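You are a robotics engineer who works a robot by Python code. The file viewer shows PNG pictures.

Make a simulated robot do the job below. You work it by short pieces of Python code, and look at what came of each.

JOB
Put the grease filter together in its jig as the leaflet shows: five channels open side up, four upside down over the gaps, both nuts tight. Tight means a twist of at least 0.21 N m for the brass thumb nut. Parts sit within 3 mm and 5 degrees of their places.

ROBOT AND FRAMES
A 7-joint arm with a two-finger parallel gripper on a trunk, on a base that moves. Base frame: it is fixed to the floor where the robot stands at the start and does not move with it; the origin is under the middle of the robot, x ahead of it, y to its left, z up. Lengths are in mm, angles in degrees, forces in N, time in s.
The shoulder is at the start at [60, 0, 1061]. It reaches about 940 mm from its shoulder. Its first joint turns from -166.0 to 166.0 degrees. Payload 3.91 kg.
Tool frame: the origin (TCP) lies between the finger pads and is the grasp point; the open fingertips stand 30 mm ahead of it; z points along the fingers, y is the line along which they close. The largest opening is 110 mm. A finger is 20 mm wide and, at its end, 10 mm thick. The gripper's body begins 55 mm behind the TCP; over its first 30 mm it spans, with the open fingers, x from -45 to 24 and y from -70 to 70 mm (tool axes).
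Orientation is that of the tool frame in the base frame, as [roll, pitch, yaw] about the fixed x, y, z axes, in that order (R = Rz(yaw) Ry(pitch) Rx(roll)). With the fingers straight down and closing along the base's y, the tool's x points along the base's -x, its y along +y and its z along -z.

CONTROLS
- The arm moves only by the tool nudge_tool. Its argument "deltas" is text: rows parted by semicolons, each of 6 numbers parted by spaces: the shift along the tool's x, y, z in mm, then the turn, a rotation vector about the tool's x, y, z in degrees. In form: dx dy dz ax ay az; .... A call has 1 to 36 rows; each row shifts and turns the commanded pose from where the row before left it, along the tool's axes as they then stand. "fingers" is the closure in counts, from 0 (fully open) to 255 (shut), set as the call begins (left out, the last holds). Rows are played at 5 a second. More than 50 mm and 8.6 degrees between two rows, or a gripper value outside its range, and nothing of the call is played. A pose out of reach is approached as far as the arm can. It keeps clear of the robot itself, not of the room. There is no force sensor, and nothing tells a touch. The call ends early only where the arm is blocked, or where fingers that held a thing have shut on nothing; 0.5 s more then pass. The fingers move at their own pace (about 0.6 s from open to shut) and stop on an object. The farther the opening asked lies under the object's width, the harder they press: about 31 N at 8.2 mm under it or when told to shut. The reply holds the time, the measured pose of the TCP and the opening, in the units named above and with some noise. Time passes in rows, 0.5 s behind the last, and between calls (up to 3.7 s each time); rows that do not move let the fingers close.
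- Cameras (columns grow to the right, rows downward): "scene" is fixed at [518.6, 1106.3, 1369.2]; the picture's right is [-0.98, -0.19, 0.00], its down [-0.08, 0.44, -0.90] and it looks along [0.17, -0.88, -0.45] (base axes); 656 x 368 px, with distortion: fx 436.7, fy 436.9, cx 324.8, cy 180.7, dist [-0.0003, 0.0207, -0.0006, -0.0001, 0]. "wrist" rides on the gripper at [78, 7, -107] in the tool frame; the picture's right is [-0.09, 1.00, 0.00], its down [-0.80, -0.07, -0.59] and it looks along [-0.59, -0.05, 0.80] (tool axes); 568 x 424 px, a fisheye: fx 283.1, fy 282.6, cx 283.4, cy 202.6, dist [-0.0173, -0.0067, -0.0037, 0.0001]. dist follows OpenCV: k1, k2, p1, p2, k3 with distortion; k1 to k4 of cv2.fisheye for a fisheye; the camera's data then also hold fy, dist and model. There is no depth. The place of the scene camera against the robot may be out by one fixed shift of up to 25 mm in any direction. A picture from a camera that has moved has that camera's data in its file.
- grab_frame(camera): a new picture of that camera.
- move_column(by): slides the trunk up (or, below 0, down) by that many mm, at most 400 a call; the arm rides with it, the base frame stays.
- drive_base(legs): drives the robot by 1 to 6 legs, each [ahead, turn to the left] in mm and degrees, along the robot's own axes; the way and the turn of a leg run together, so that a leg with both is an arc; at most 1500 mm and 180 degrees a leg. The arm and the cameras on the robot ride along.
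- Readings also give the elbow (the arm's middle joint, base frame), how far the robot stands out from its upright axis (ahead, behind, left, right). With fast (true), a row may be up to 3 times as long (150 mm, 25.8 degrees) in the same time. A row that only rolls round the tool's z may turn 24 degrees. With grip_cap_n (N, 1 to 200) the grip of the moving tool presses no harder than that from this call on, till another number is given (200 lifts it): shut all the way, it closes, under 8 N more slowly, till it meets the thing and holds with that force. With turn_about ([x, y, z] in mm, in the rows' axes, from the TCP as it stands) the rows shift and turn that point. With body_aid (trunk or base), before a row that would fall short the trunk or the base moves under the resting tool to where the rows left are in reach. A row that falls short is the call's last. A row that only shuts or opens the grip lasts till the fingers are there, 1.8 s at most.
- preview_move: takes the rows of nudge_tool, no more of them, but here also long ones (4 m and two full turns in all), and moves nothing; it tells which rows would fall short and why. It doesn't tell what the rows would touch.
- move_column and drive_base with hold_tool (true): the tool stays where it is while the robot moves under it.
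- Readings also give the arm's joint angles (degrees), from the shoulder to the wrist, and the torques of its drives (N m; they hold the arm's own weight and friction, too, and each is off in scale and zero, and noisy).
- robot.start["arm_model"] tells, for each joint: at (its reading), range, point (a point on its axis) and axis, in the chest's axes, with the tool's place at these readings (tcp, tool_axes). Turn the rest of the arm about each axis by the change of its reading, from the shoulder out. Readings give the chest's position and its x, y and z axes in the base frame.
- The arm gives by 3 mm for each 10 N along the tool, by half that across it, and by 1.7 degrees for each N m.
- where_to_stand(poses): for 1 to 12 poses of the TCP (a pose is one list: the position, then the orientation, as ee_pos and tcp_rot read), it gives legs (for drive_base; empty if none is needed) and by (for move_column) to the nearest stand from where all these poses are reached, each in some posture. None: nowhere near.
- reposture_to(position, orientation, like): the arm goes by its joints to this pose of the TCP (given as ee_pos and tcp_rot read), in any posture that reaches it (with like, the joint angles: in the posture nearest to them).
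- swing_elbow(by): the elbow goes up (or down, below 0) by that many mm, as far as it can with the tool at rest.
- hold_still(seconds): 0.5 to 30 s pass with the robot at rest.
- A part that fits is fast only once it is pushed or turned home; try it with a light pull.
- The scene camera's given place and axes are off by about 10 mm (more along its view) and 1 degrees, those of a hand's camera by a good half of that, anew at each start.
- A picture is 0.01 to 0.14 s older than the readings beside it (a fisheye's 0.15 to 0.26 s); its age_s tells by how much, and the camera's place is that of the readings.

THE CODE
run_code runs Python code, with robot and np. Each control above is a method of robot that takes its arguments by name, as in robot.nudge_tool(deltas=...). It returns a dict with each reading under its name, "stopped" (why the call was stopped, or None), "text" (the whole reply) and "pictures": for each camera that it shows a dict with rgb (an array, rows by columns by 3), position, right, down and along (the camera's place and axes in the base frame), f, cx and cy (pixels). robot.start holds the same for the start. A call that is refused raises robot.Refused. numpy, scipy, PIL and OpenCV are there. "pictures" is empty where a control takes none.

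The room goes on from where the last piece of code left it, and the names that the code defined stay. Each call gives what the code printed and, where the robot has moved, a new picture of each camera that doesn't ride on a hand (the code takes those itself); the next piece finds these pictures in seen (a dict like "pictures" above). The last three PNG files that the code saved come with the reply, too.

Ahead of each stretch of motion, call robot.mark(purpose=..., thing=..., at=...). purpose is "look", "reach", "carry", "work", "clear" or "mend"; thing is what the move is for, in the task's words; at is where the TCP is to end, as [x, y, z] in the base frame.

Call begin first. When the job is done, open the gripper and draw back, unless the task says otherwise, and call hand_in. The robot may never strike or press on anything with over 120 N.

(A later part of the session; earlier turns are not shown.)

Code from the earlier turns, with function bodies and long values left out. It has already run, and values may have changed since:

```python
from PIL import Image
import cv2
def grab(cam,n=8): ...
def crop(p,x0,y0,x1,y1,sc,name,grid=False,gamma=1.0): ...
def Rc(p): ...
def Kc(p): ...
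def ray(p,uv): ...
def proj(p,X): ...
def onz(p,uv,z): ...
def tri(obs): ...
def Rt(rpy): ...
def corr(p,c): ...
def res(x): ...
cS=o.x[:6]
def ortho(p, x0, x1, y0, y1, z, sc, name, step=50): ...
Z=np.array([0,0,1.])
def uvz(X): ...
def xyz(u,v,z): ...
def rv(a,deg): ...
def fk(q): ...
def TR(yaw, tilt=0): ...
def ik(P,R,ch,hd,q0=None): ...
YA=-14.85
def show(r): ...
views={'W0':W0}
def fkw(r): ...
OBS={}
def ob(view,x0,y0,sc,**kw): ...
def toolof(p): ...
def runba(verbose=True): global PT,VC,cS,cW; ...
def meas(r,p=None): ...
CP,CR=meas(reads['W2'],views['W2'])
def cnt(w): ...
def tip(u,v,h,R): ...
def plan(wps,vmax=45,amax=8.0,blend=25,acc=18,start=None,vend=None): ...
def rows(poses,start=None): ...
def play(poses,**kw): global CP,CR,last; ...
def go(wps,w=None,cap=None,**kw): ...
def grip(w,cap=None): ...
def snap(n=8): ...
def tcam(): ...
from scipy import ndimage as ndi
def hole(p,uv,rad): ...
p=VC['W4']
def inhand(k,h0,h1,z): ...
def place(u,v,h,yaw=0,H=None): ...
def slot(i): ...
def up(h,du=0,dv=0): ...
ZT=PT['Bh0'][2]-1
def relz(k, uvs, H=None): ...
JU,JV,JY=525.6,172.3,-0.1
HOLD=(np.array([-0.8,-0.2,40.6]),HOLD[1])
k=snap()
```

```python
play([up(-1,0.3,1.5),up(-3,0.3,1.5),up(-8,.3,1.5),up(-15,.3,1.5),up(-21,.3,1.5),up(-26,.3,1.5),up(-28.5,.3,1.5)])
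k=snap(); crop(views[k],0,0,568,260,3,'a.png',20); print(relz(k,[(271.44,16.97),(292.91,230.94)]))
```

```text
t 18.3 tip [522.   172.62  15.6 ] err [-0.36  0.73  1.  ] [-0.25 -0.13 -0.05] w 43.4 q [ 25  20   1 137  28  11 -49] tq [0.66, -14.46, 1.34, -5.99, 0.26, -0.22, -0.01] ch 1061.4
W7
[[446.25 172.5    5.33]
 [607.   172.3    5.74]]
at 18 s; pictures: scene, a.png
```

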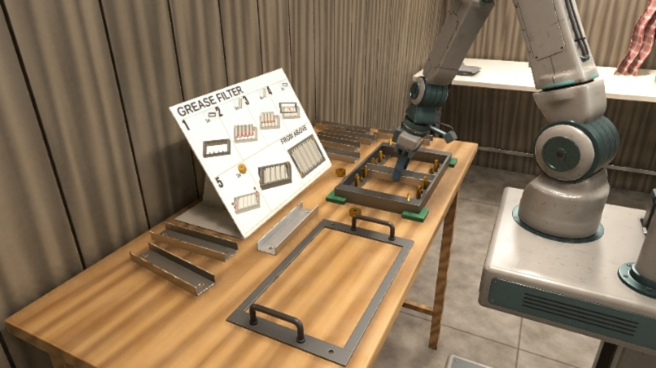

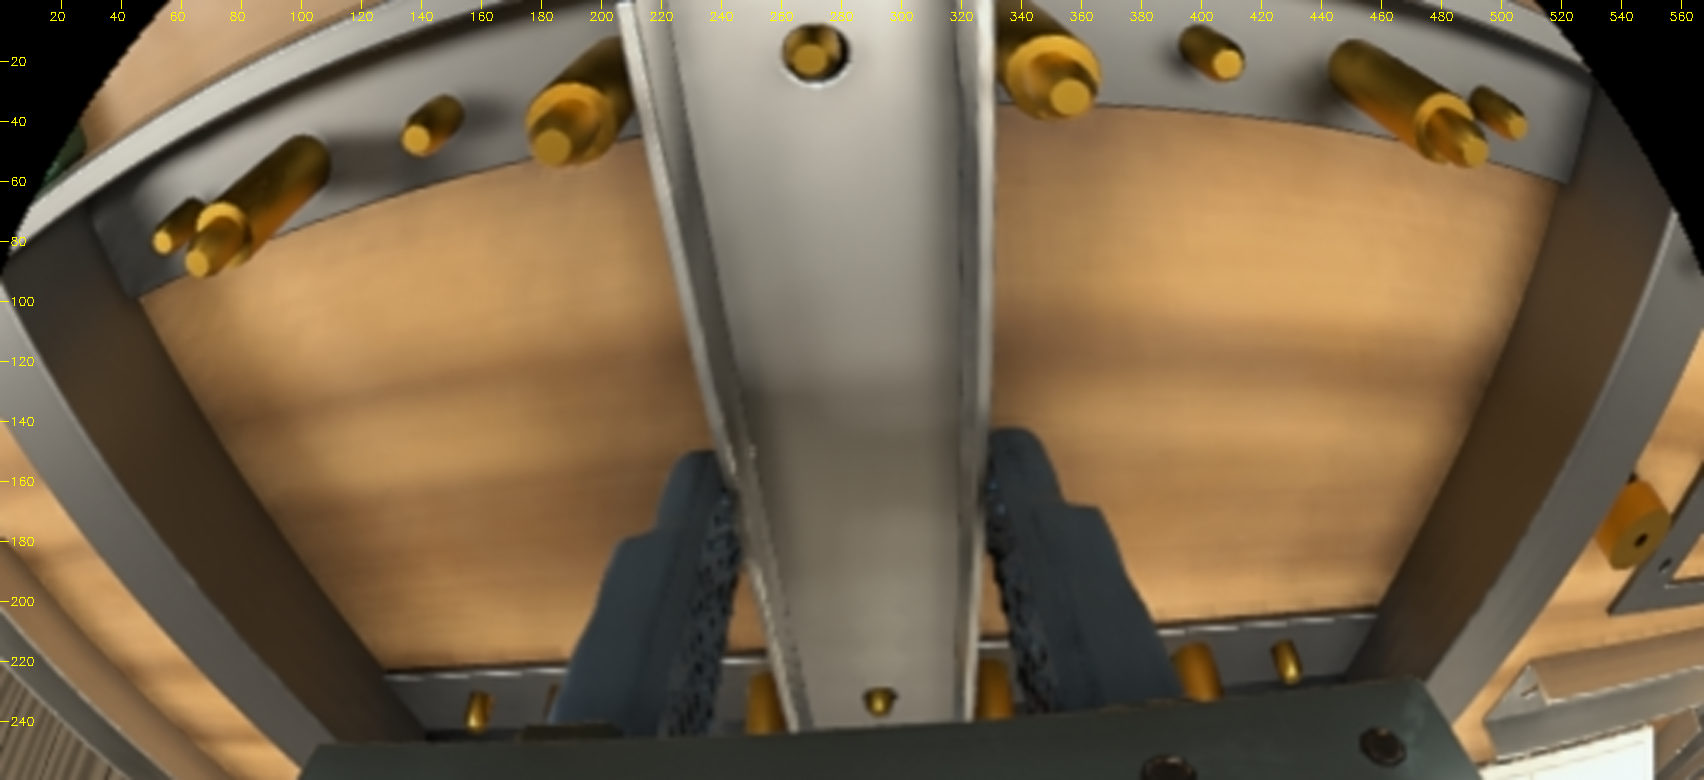

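```python
def chan(h0,h1):
    a,b=np.array(h0)[:2],np.array(h1)[:2]; d=(b-a)/np.linalg.norm(b-a); return a+80*d,d,np.array([-d[1],d[0]]),np.degrees(np.arctan2(d[1],d[0]))
def leave(wps,w,wait=2,**kw):
    return play([(CP,CR)]*wait+plan(wps,**kw),fingers=cnt(w))
b1=uvz(onz(VC['W3'],(227.3,235.7),ZT+1)[0]); print(b1)
c,d,n,yw=chan(uvz(PT['Bh0']),b1); g=c-5*d+21*n; R=TR(YA+yw,15); print(g,yw)
robot.mark(purpose='clear',thing='first channel',at=list(up(30)[0]))
grip(52)
robot.mark(purpose='reach',thing='second channel',at=list(tip(*g,8,R)[0]))
go([up(62),tip(*g,78,R),tip(*g,42,R)],blend=22); k=snap(); crop(views[k],0,0,568,260,3,'a.png',20);
```

```text
[ 685.69 -133.31  859.18]
[ 600.94 -112.21] -0.07163650639523614
t 18.9 tip [521.47 172.18  15.59] err [-0.88  0.27  1.  ] [-0.22 -0.09 -0.  ] w 52.2 q [ 25  20   2 137  28  11 -50] tq [0.63, -14.75, 1.29, -5.48, 0.25, -0.25, 0.01] ch 1061.4
t 21.6 tip [ 600.03 -112.91   42.39] err [-0.86 -0.54  0.4 ] [-0.27  0.11 -0.17] w 52.2 q [ 42  41  -8  89  25  42 -64] tq [-0.46, -24.15, 0.13, -8.01, 0.4, -0.16, 0.01] ch 1061.5
W8
at 22 s; pictures: scene, a.png
```

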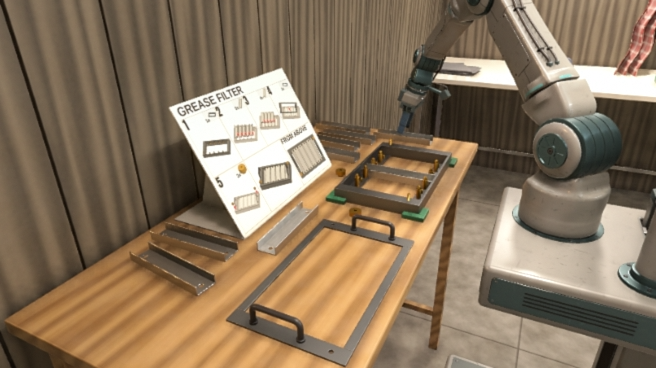

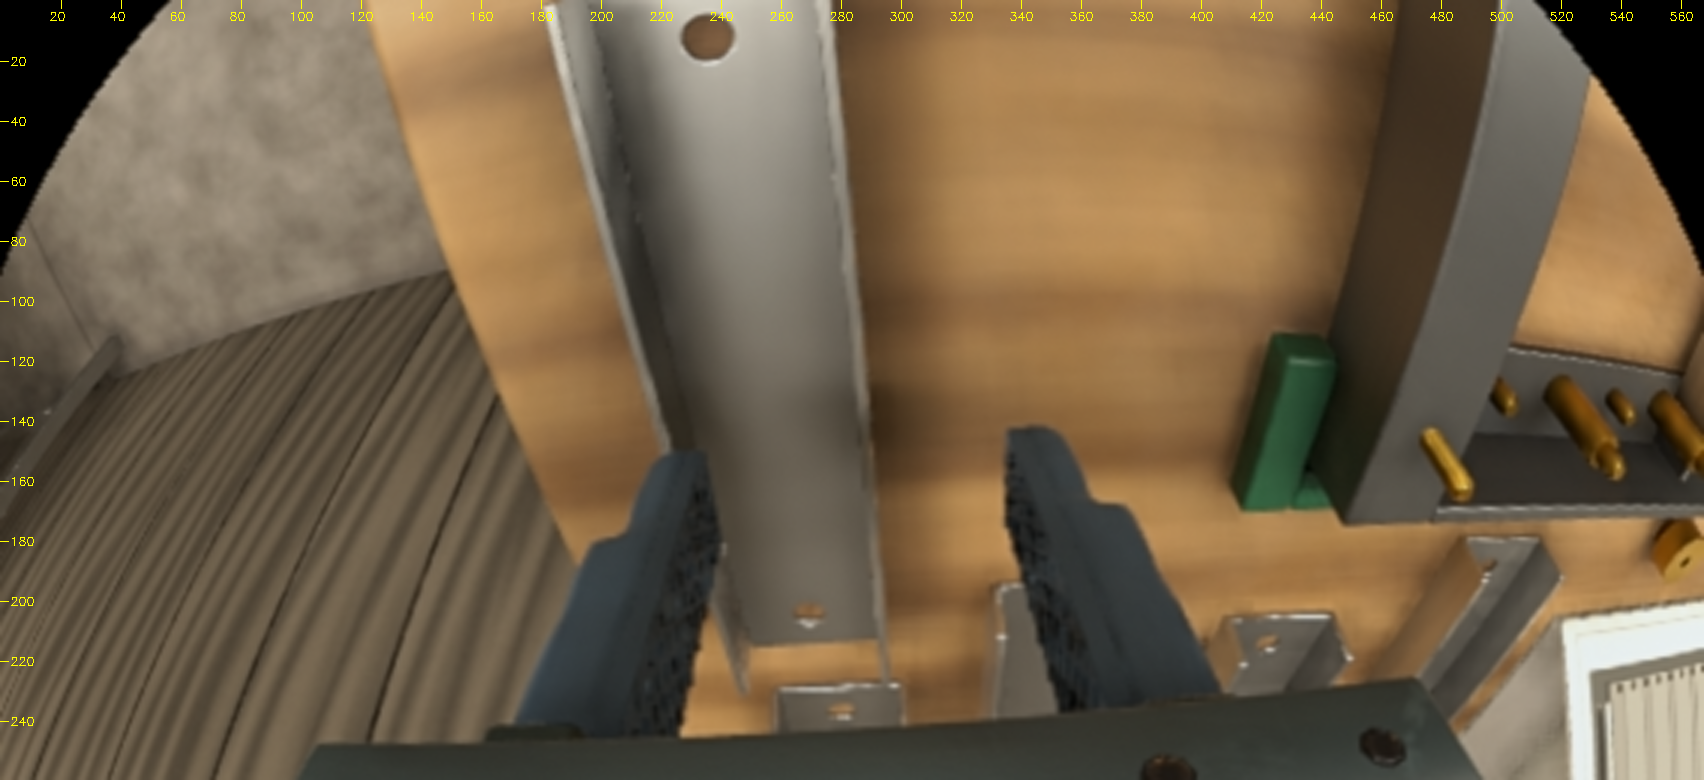

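```python
p=VC['W8']; hs=[hole(p,(235,12),12)[0],hole(p,(269,203),7)[0]]; hh=uvz(onz(p,hs,ZT+1)); print(hs,hh)
print('F,D,C',uvz(onz(p,[(280,236),(422.5,213),(496,188.5)],ZT+1)))
c,d,n,yw=chan(*hh); g=c-5*d+21*n; R=TR(YA+yw,15); print(g,yw)
assert abs(yw)<2 and abs(g[1]+112)<2
go([tip(*g,8.5,R)],w=24,acc=10,vend=8)
grip(0); k=snap(); crop(views[k],0,0,568,260,3,'a.png',20);
```

```text
[array([235.47,  11.94]), array([269.27, 203.25])] [[ 525.9  -132.39  859.18]
 [ 686.86 -132.55  859.18]]
F,D,C [[ 741.7  -128.08  859.18]
 [ 719.04   19.81  859.18]
 [ 686.81  104.19  859.18]]
[ 600.92 -111.47] -0.05687161831852937
t 22.7 tip [ 602.1  -110.83    9.18] err [1.22 0.77 0.69] [-0.22  0.09 -0.15] w 24.1 q [ 42  44  -7  90  26  39 -66] tq [0.43, -23.62, -0.01, -7.71, 0.31, -0.11, 0.07] ch 1061.5
t 23.3 tip [ 601.38 -111.12    8.59] err [0.53 0.45 0.11] [-0.15  0.13 -0.2 ] w 1.8 q [ 42  44  -7  90  26  39 -66] tq [0.43, -23.51, 0.11, -8.0, 0.29, -0.02, 0.05] ch 1061.5
W9
at 23 s; pictures: scene, a.png
```

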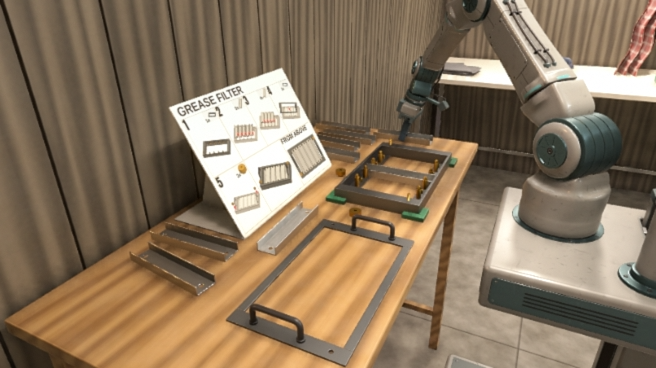

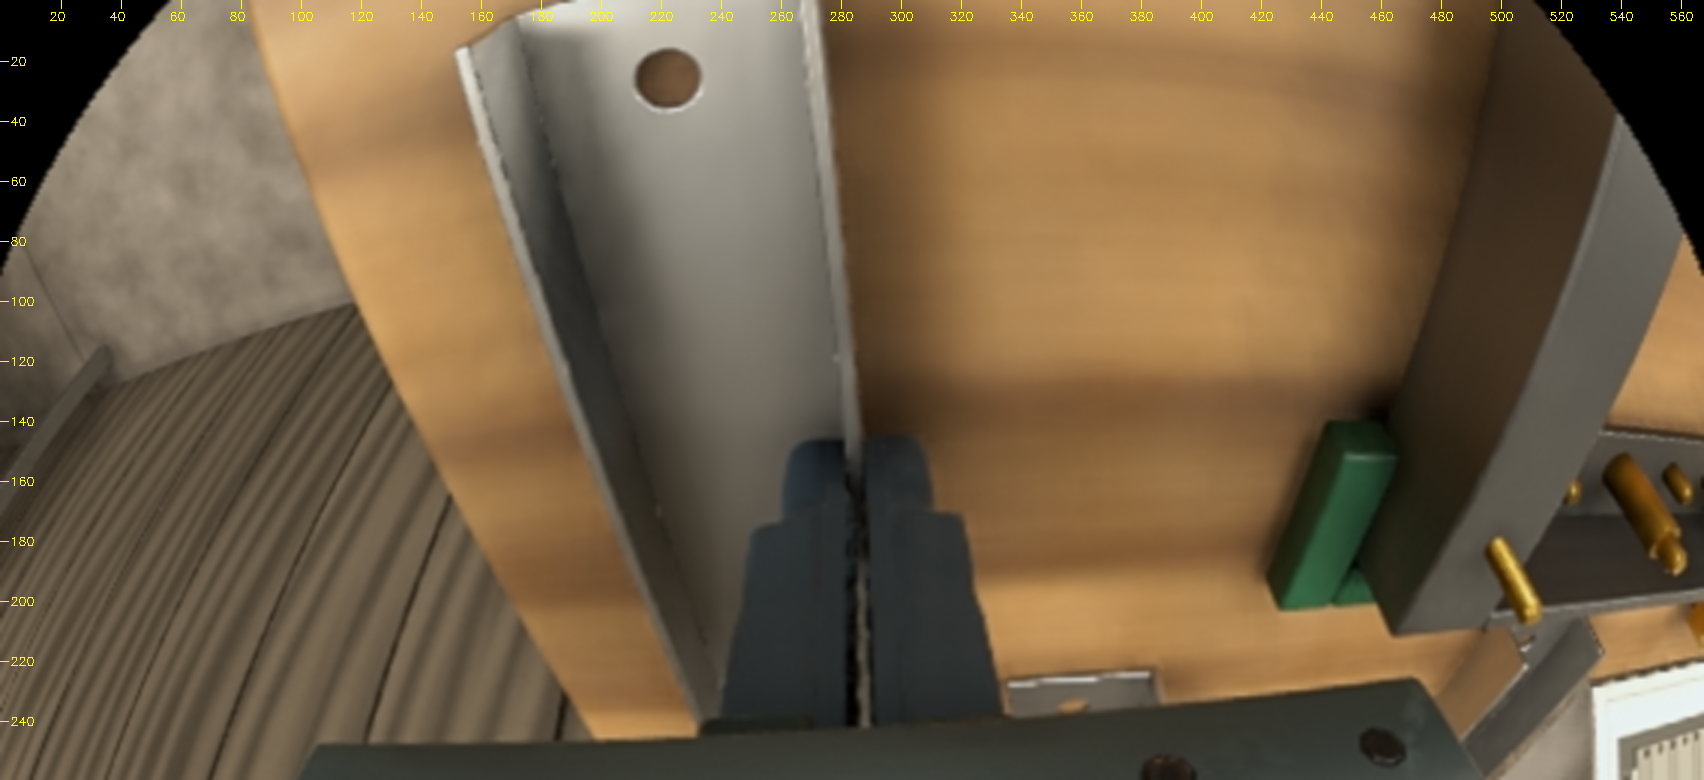

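```python
def inhand1(k,h0,z,y=None):
    p=VC[k]; a=onz(p,[h0],z)[0]; P,R=toolof(views[k]); x=np.cross(R[:,1],Z); x/=np.linalg.norm(x); F=np.array([x,R[:,1],np.cross(x,R[:,1])]).T
    o=(R.T@(a+80*x-P),R.T@F); print('hole',h0,uvz(a),'in hand',o[0],o[1][:,0])
    if y is not None: o[0][1]=y
    return o
h0=hole(VC[k],(222,25),16)[0]; HOLD=inhand1(k,h0,ZT+1,-21)
u,v=slot(0); robot.mark(purpose='carry',thing='second channel',at=list(place(u,v,4,JY)[0]))
go([up(72),place(u,v-.5,75,JY),place(u,v-.5,34,JY)],blend=20,vend=7)
k=snap(); crop(views[k],0,0,568,260,3,'a.png',20); print(relz(k,[h0]))
def overlay(k,x0,y0,x1,y1,sc,name,pts):
    a=crop(views[k],x0,y0,x1,y1,sc,name,10)
    for u,v in proj(VC[k],pts): cv2.drawMarker(a,(int((u-x0+.5)*sc),int((v-y0+.5)*sc)),(255,0,0),cv2.MARKER_CROSS,12,1)
    Image.fromarray(a).save(name)
def pins():
    o={}
    for s,nm in ((-80,'N'),(80,'F')):
        for i in range(9):
            u,v=slot(i/2); o[('q' if i%2 else 'p')+nm+str(i//2)]=xyz(u+s,v+s*np.radians(JY),894.8 if i%2 else 871.7)
    return o
PINS=pins(); overlay(k,160,0,460,70,6,'b.png',list(PINS.values()))
```

```text
hole [222.23  25.66] [ 525.77 -131.87  859.18] in hand [ -2.24 -21.01  38.56] [-0.97 -0.    0.26]
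t 26.0 tip [520.63  77.08  43.1 ] err [-0.45  0.41  1.4 ] [-0.24 -0.02 -0.1 ] w 1.8 q [ 32  20  -5 128  28  22 -62] tq [0.65, -15.49, 0.87, -6.72, 0.32, -0.23, 0.01] ch 1061.4
W10
[[445.03  56.16  35.38]]
at 26 s; pictures: scene, a.png, b.png
```

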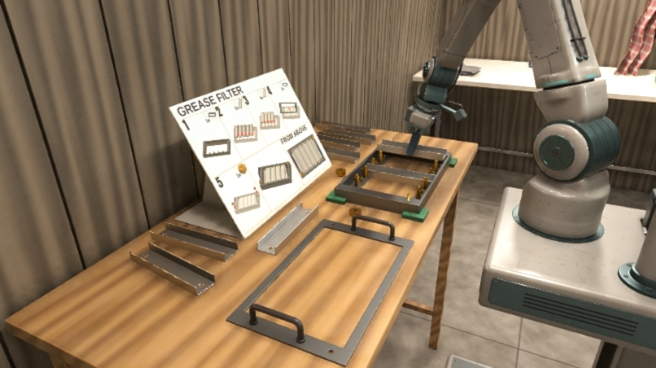

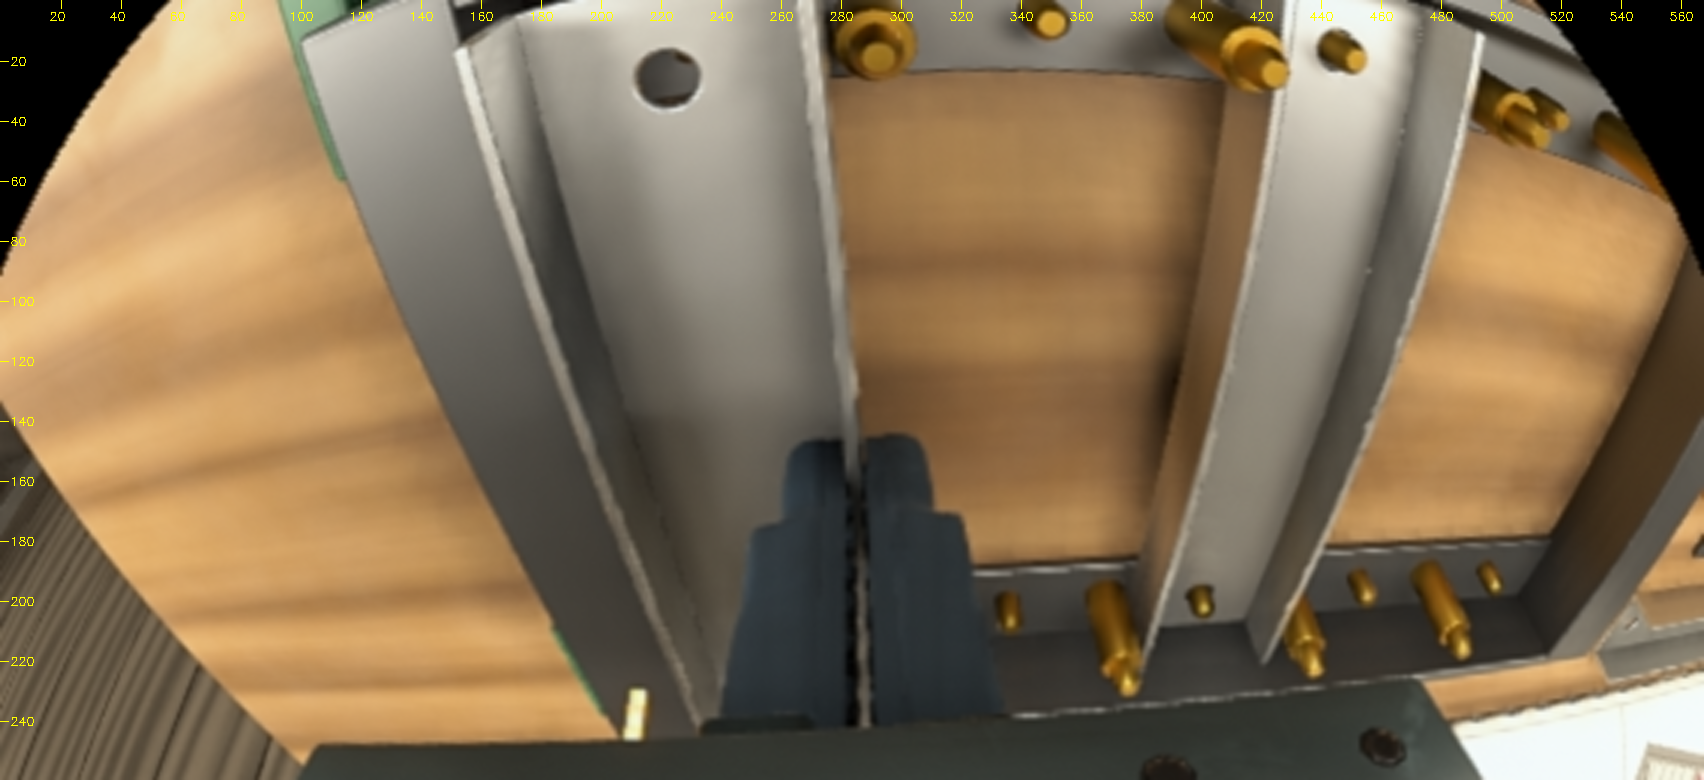

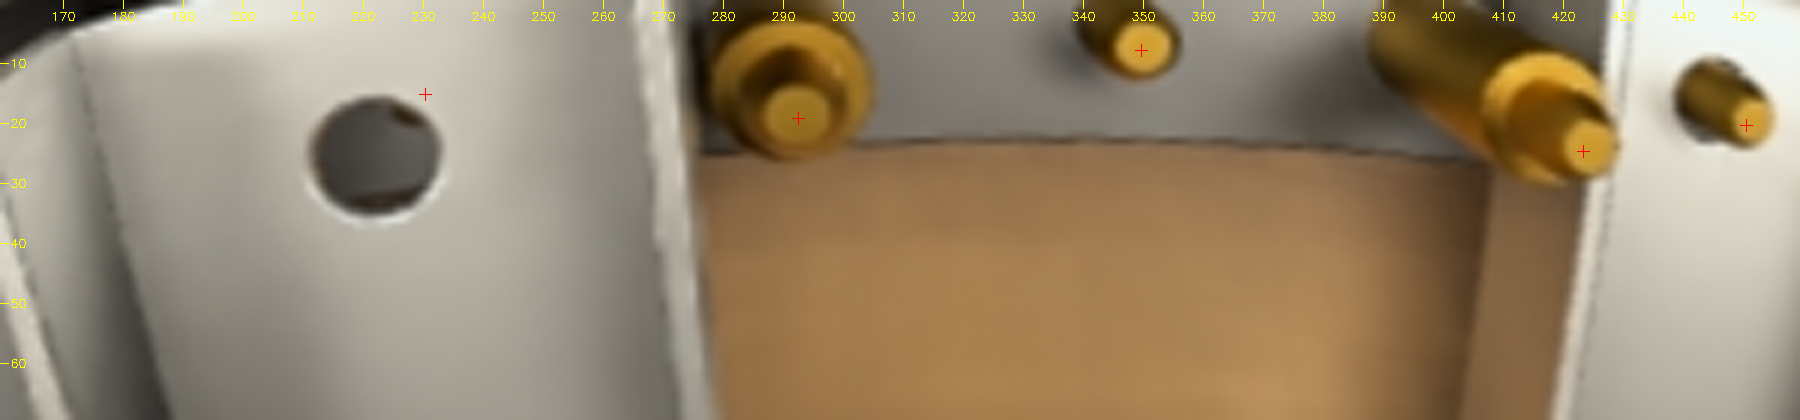

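```python
go([place(u+.4,v-.4,4.2,JY)],acc=8,vend=5); k=snap(); crop(views[k],0,0,568,260,3,'a.png',20); print(relz(k,[h0]))
S=VC['S0']; S3=corr(grab('scene'),cS)
ortho(VC['W8'],620,920,-360,-20,ZT+1,3,'b.png'); 
def orthot(p,u0,u1,v0,v1,z,sc,name,step=20):
    q=dict(p); 
    for kk in ('position','right','down','along'): q[kk]=uvz(p[kk])
    return ortho(q,u0,u1,v0,v1,z,sc,name,step)
orthot(VC['W8'],650,920,-170,190,ZT+20,3,'b.png'); orthot(S,650,920,-170,190,ZT+20,3,'c.png');
```

```text
t 27.0 tip [521.57  76.66  13.27] err [ 0.07 -0.11  1.36] [-0.25 -0.06 -0.14] w 1.8 q [ 36  24  -1 128  32  18 -66] tq [0.48, -17.36, 0.85, -5.68, 0.26, -0.13, 0.05] ch 1061.4
W11
[[445.95  55.84   5.51]]
at 27 s; pictures: scene, a.png, b.png, c.png
```

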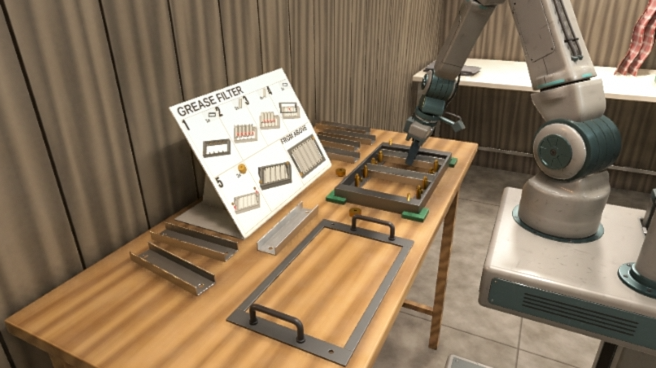

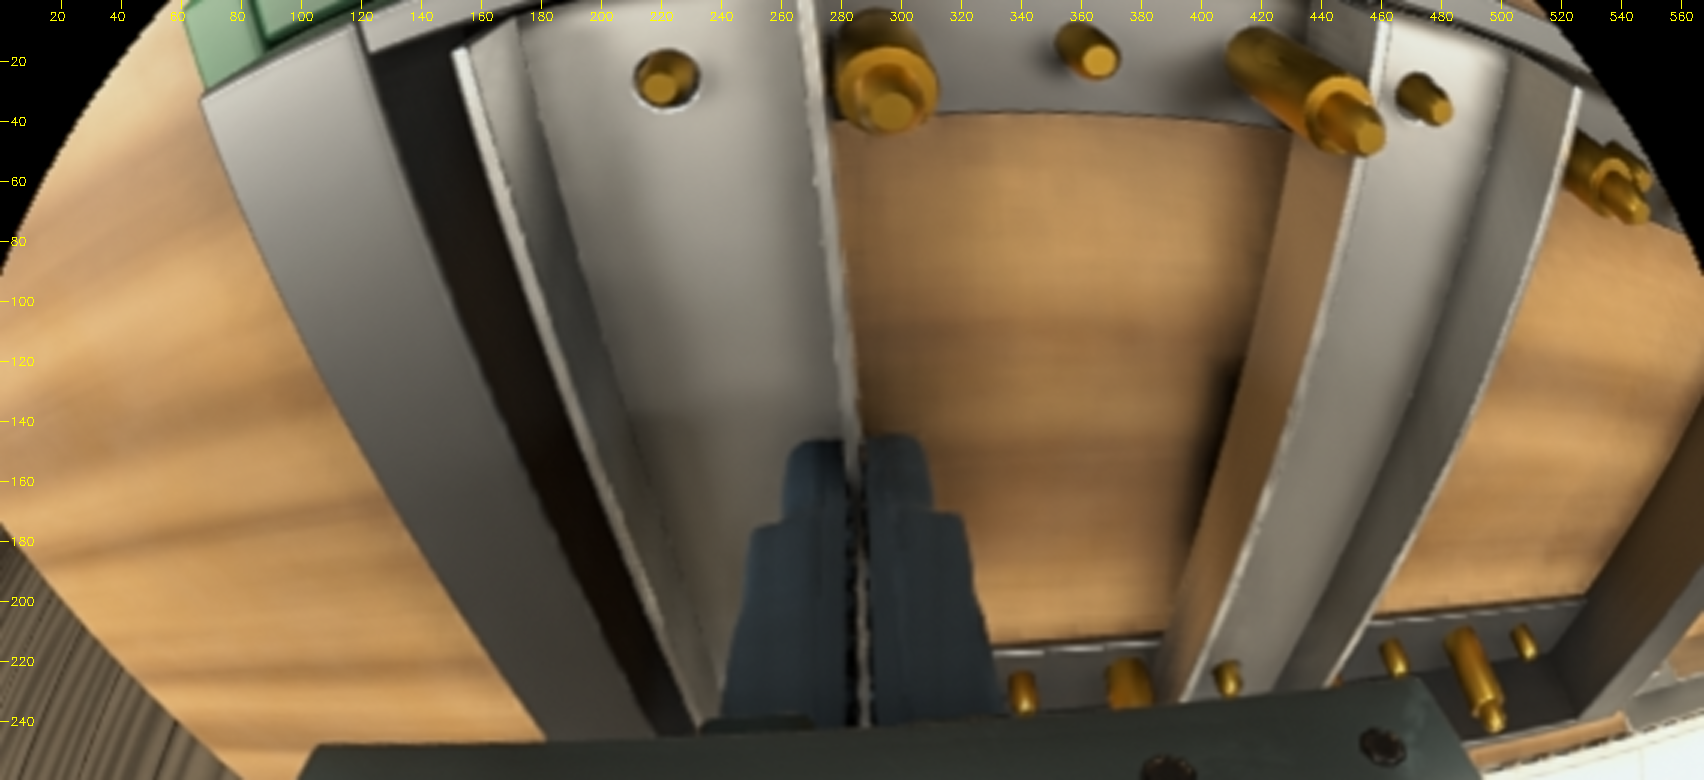

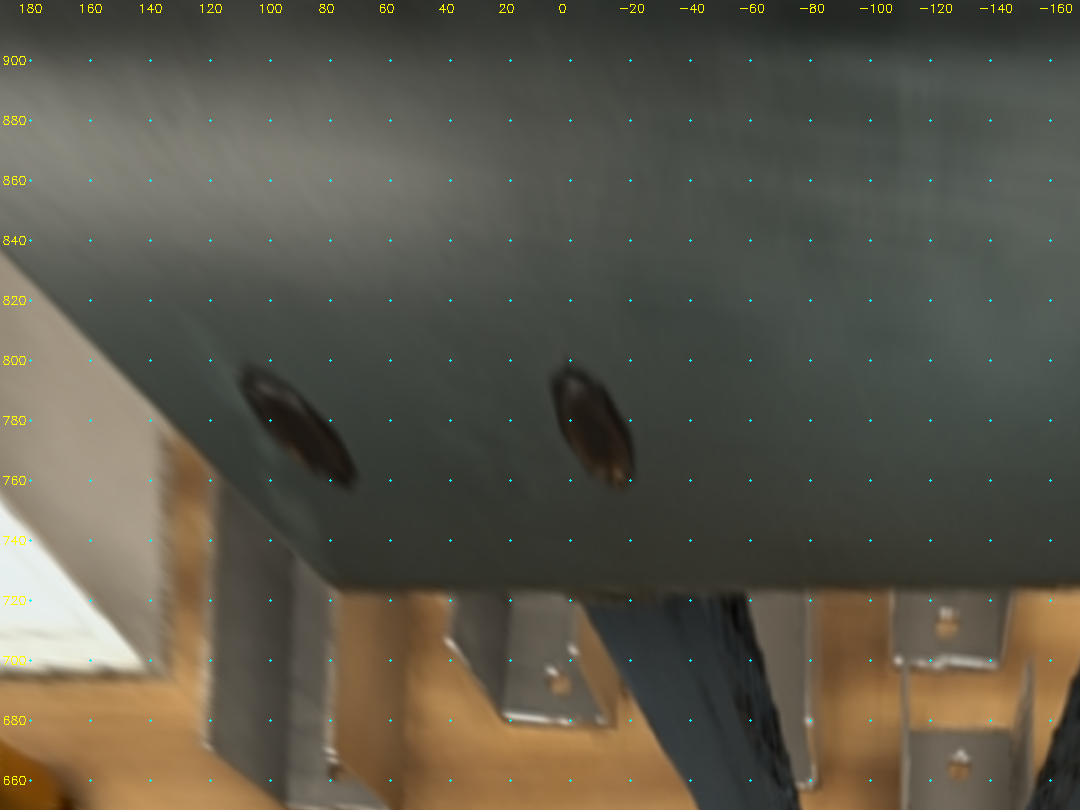

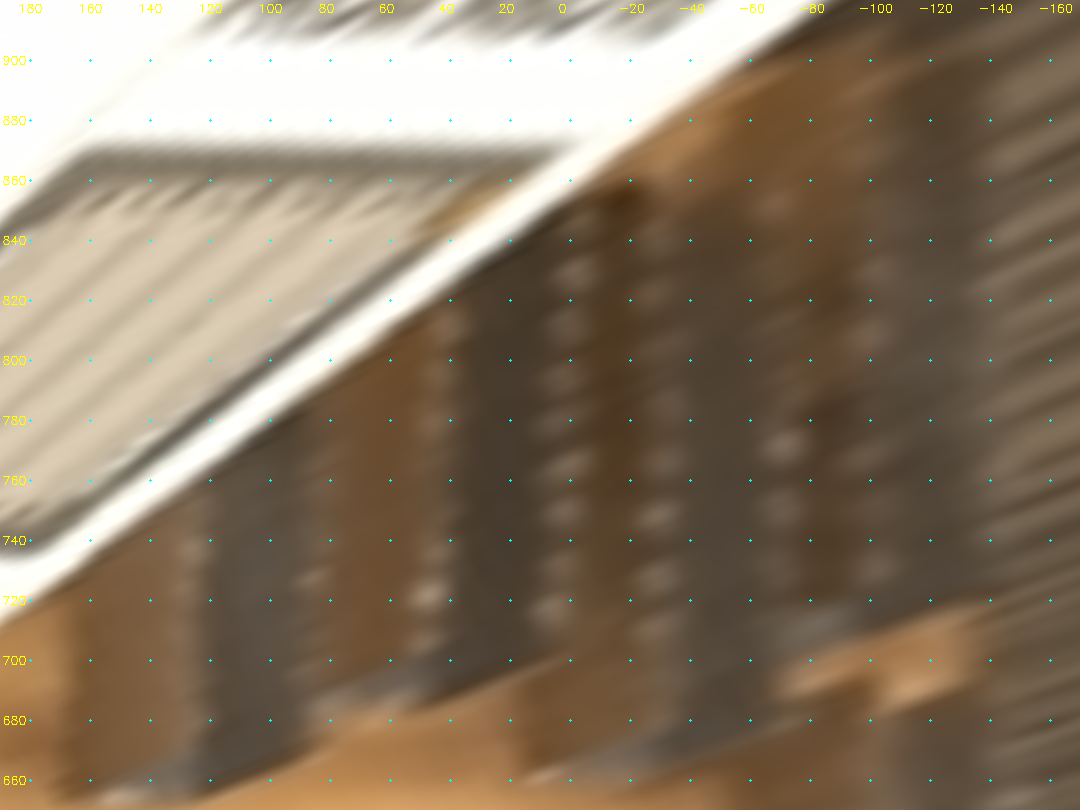

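```python
c,d,n,yw=chan((686,99.5),(846,94)); g=c-5*d; R=TR(YA+yw,15)
robot.mark(purpose='clear',thing='second channel',at=list(up(30)[0]))
grip(53)
robot.mark(purpose='reach',thing='third channel',at=list(tip(*g,8,R)[0]))
go([up(58),tip(g[0]-10,g[1],72,R),tip(*g,42,R)],blend=22); k=snap(); crop(views[k],0,0,568,260,3,'a.png',20);
```

```text
t 27.8 tip [521.33  76.84  12.89] err [-0.15  0.06  0.99] [-0.22 -0.01 -0.14] w 52.9 q [ 36  24  -1 128  32  18 -66] tq [0.15, -16.11, 1.17, -6.07, 0.23, -0.07, 0.08] ch 1061.4
t 30.1 tip [762.02  99.3   43.63] err [1.1  2.52 1.64] [-0.3   0.08  0.04] w 52.9 q [ 12  44 -13  85  21  40 -33] tq [0.55, -23.29, 0.03, -8.65, 0.32, -0.27, 0.04] ch 1061.1
W12
at 30 s; pictures: scene, a.png
```

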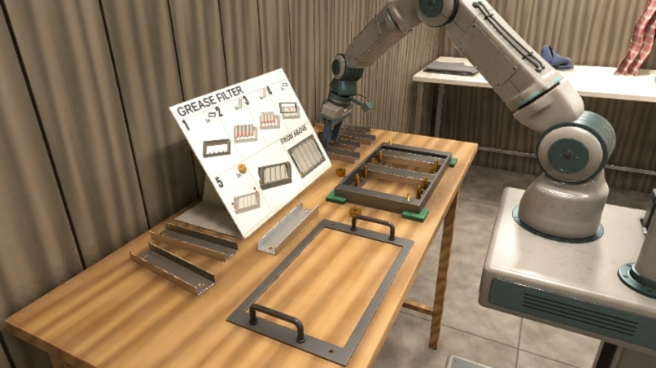

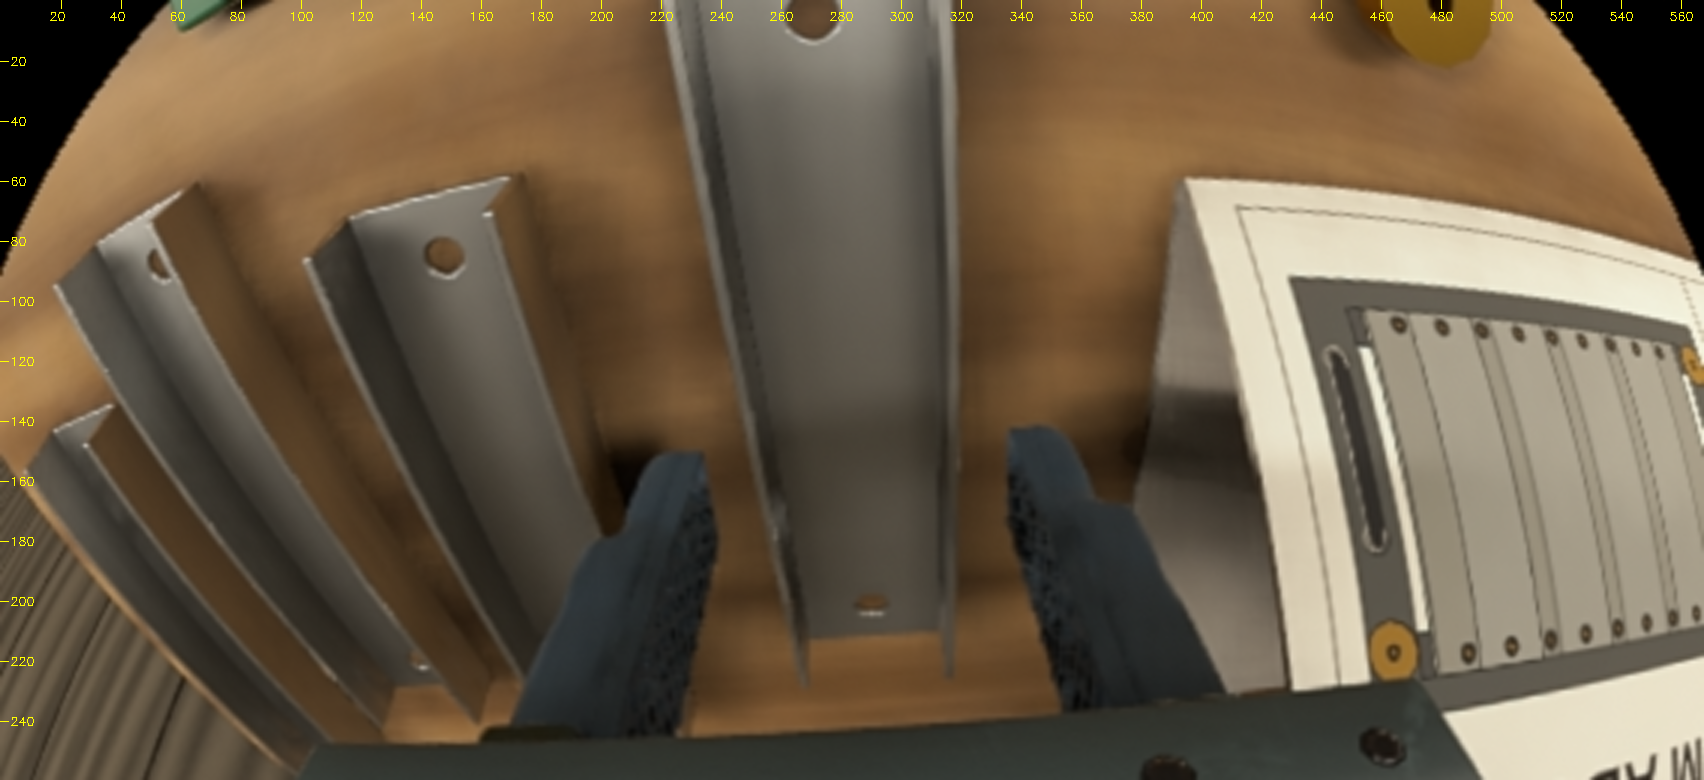

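```python
p=VC[k]; hs=[(270.5,5.2),hole(p,(289.5,200),7)[0]]; hh=uvz(onz(p,hs,ZT+1)); print(hs,hh)
print('D,E',uvz(onz(p,[hole(p,(147.5,84.5),10)[0],(54,87),(140,219.5)],ZT+1)))
print('walls D',uvz(onz(p,[(102.5,86.5),(176,227),(162,70.5),(199,177)],ZT+20)), 'F',uvz(onz(p,[(29,148),(108,242)],ZT+20)),'leaf',uvz(onz(p,[(393.5,58.5)],ZT+2)))
c,d,n,yw=chan(*hh); g=c-6*d; R=TR(YA+yw,15); print(g,yw)
assert abs(yw+2)<2 and abs(g[1]-97)<3
go([tip(*g,8.5,R)],acc=10,vend=8)
grip(0); k=snap(); crop(views[k],0,0,568,260,3,'a.png',20);
```

```text
[(270.5, 5.2), array([289.97, 200.19])] [[686.53 100.09 859.18]
 [847.72  94.89 859.18]]
D,E [[720.08  16.96 859.18]
 [695.5  -60.35 859.18]
 [858.48 -61.26 859.18]]
walls D [[704.51  -1.67 878.18]
 [848.9   -9.08 878.18]
 [706.39  39.57 878.18]
 [789.81  35.16 878.18]] F [[ 727.69 -107.34  878.18]
 [ 870.24 -108.36  878.18]] leaf [[722.01 168.23 860.18]]
[760.49  97.7 ] -1.8471985713299104
t 31.4 tip [760.47  99.55   8.13] err [ 0.01  2.01 -0.37] [-0.29  0.04 -0.06] w 52.9 q [ 13  46 -11  86  22  36 -34] tq [0.15, -24.86, -0.64, -7.78, 0.22, -0.1, 0.05] ch 1061.1
t 32.2 tip [760.61  99.64   8.1 ] err [ 0.13  2.06 -0.4 ] [-0.21  0.02 -0.12] w 43.2 q [ 13  46 -11  86  22  36 -34] tq [0.38, -24.39, -0.49, -7.47, 0.29, -0.32, 0.02] ch 1061.1
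W13
at 32 s; pictures: scene, a.png
```

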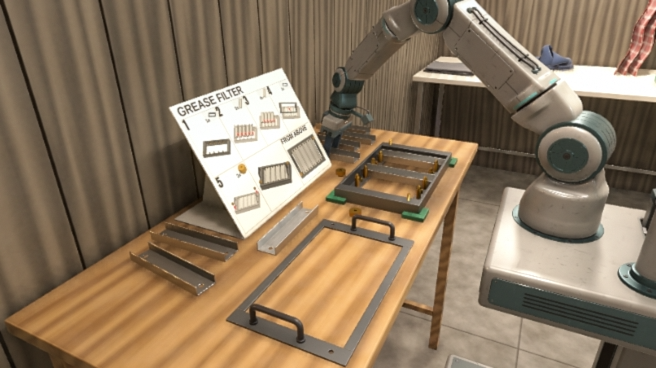

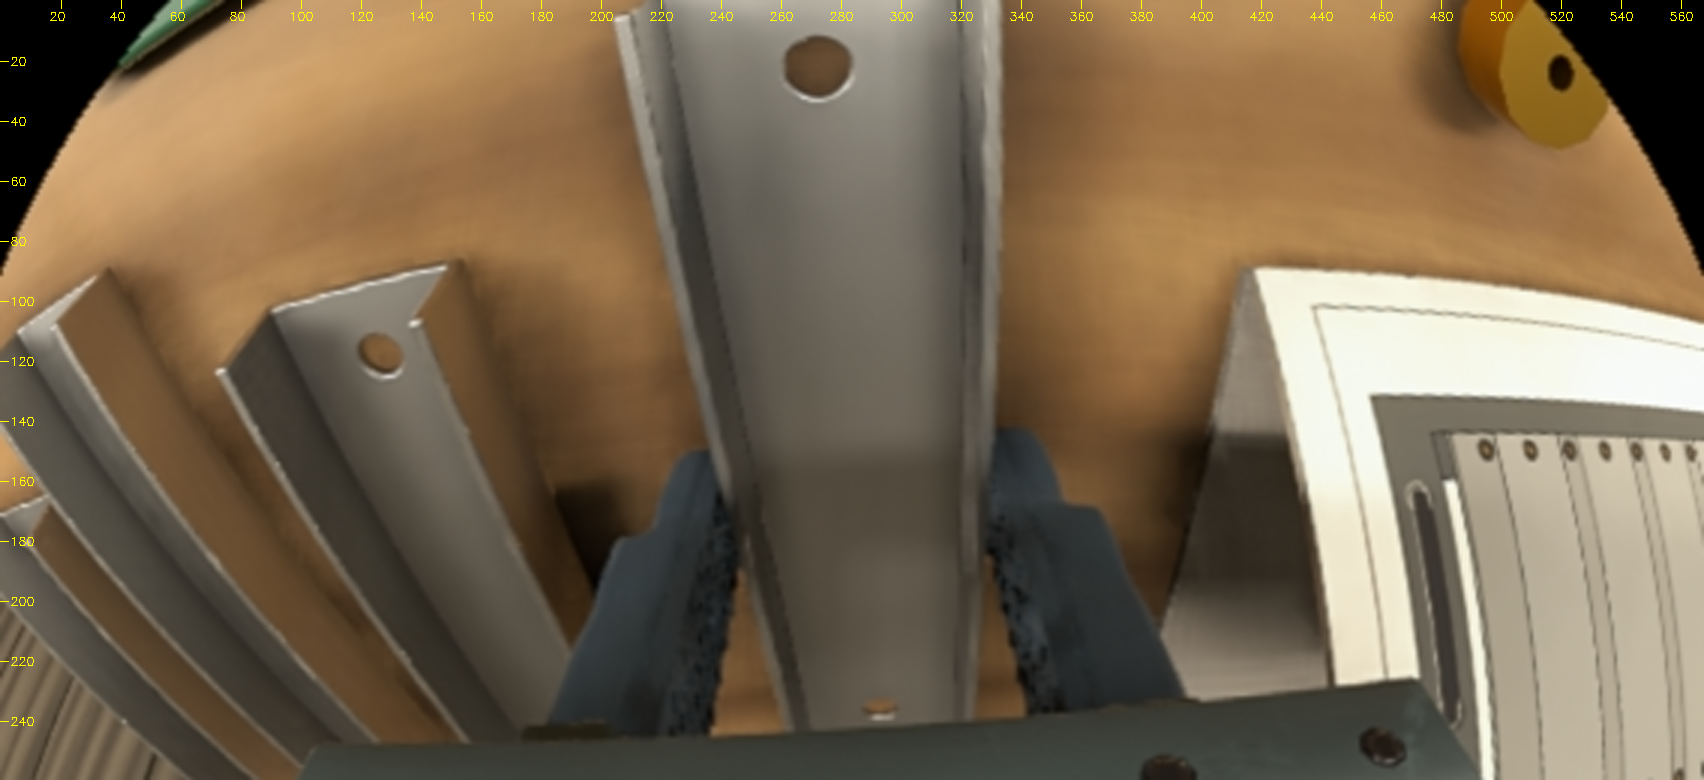

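```python
hs=[hole(VC[k],(272,21),16)[0],hole(VC[k],(293,234.5),7)[0]]
inhand(k,*hs,ZT+1); HOLD=inhand1(k,hs[0],ZT+1,0)
def findpins(k,names):
    # bright flat tips of the near pins: fit a disc edge around the predicted place
    p=VC[k]; g=p['rgb'][...,:2].mean(2); out={}
    for n in names:
        X=PINS[n]; t=np.linspace(0,2*np.pi,24,endpoint=False); e=np.c_[np.cos(t),np.sin(t),0*t]; c=proj(p,X)[0]
        if not(6<c[1]<225): continue
        a=proj(p,X+1.6*e); b=proj(p,X+2.7*e); best=(-1e9,)
        for dx in np.arange(-4,4.1,.25):
            for dy in np.arange(-4,4.1,.25):
                s=ndi.map_coordinates(g,[a[:,1]+dy,a[:,0]+dx],order=1)-ndi.map_coordinates(g,[b[:,1]+dy,b[:,0]+dx],order=1); s=np.clip(s,-10,35).mean()
                if s>best[0]: best=(s,dx,dy)
        d=uvz(onz(p,c+best[1:],X[2])[0]-X)[:2]; out[n]=d; print(n,c,'score %.0f'%best[0],'seen-known',d)
    return np.median(list(out.values()),0)
u,v=slot(1); robot.mark(purpose='carry',thing='third channel',at=list(place(u,v,4,JY)[0]))
go([up(62,-8),place(u,v,68,JY),place(u,v,34,JY)],blend=18,vend=7)
k=snap(); crop(views[k],0,0,568,260,3,'a.png',20); d=findpins(k,['qN0','qN1']); print(relz(k,hs)-[*d,0],'want',u-80,v)
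overlay(k,130,0,430,70,6,'b.png',list(PINS.values()))
```

```text
holes [686.02 101.79 859.18] [846.86  96.3  859.18] 160.94289900948607
in hand [-3.21 -0.16 37.99] [-0.97 -0.    0.26]
hole [272.03  21.5 ] [686.02 101.79 859.18] in hand [-3.21 -0.15 37.99] [-0.97 -0.    0.26]
t 34.9 tip [519.66 114.54  42.54] err [-0.66  0.34  1.66] [-0.21  0.02  0.01] w 43.2 q [ 28  18  -5 132  28  20 -58] tq [-0.01, -15.04, 0.79, -6.2, 0.31, -0.17, 0.06] ch 1061.1
W14
qN0 [203.79  32.75] score 32 seen-known [-0.23 -0.51]
qN1 [343.29  20.67] score 35 seen-known [-0.56 -1.16]
[[445.43 115.04  35.49]
 [606.37 114.78  35.49]] want 445.4987709547779 114.30000000000001
at 35 s; pictures: scene, a.png, b.png
```

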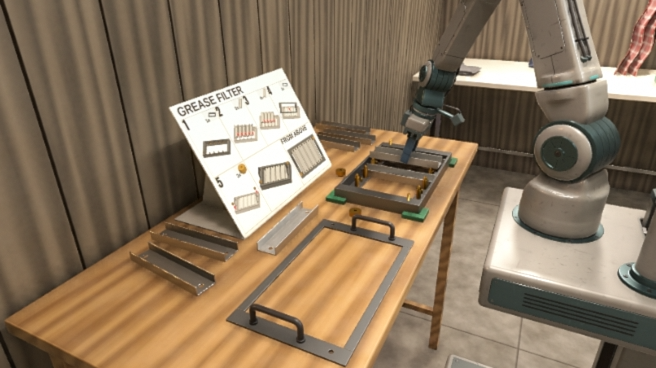

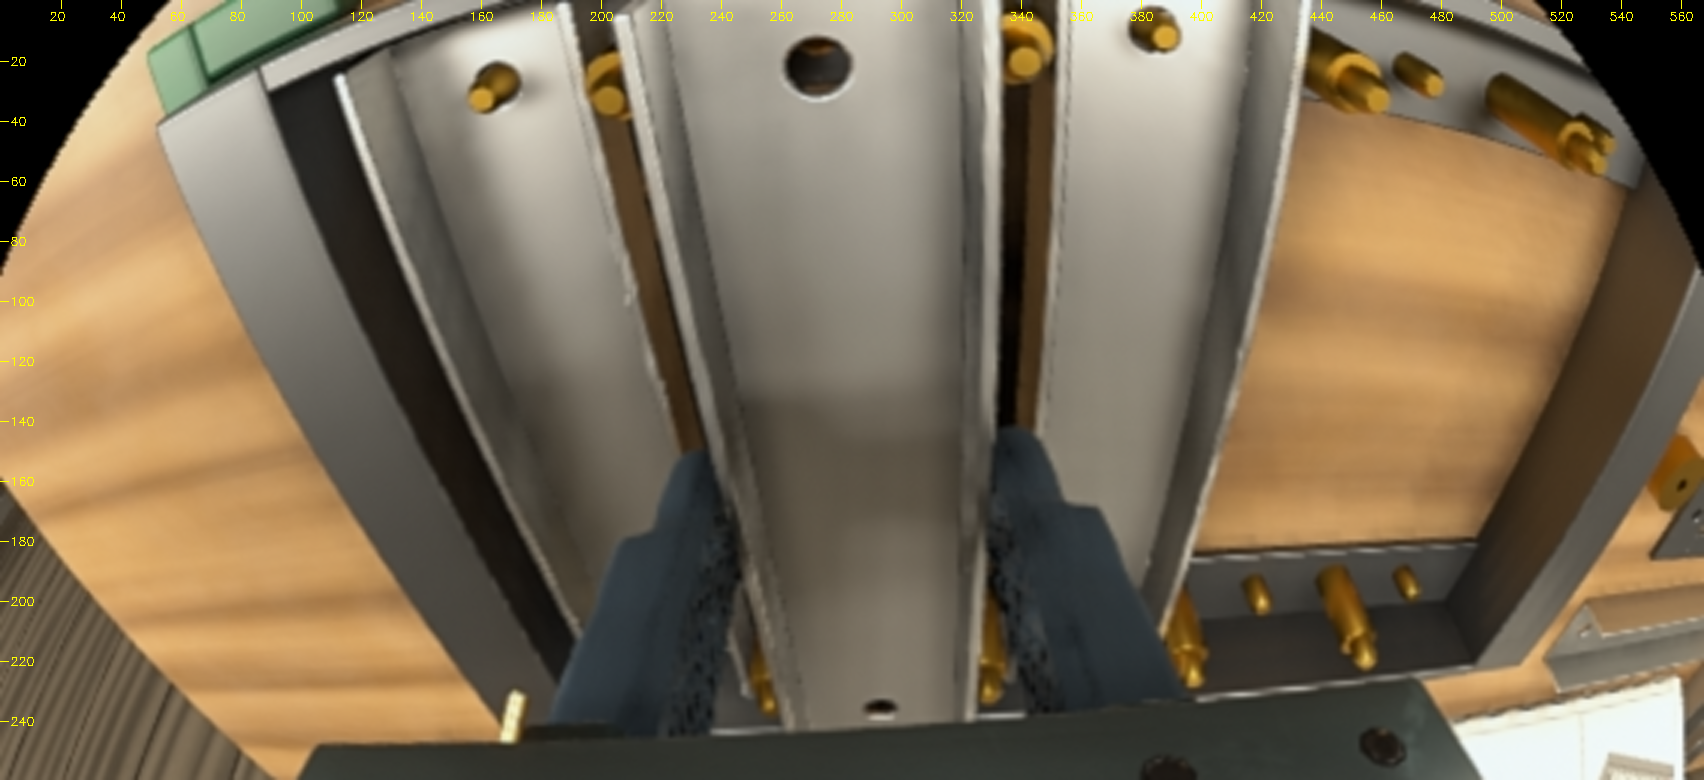

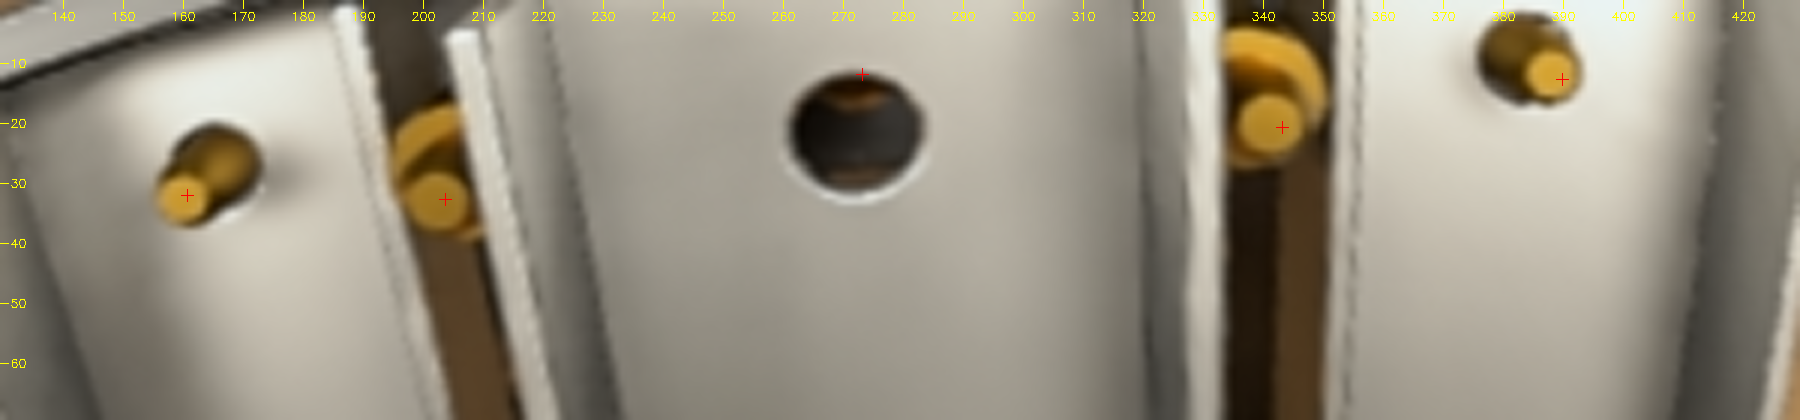

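```python
def lower(H,du=0,dv=0,dyaw=0):
    R=rv(Z,dyaw)@CR; c=CP+CR@HOLD[0]
    return play([(c+xyz(du,dv,-H*f)-R@HOLD[0],R) for f in (0.07,0.25,0.55,0.85,1)])
lower(29.8,0.1,-0.4); k=snap(); crop(views[k],0,0,568,260,3,'a.png',20); print(relz(k,hs))
```

```text
t 36.2 tip [520.62 114.33  11.91] err [0.21 0.52 0.83] [-0.19  0.06  0.01] w 43.2 q [ 32  22   0 132  32  14 -62] tq [0.51, -16.02, 1.15, -5.95, 0.3, -0.18, 0.01] ch 1061.1
W15
[[446.08 113.98   5.38]
 [607.03 113.7    5.28]]
at 36 s; pictures: scene, a.png
```

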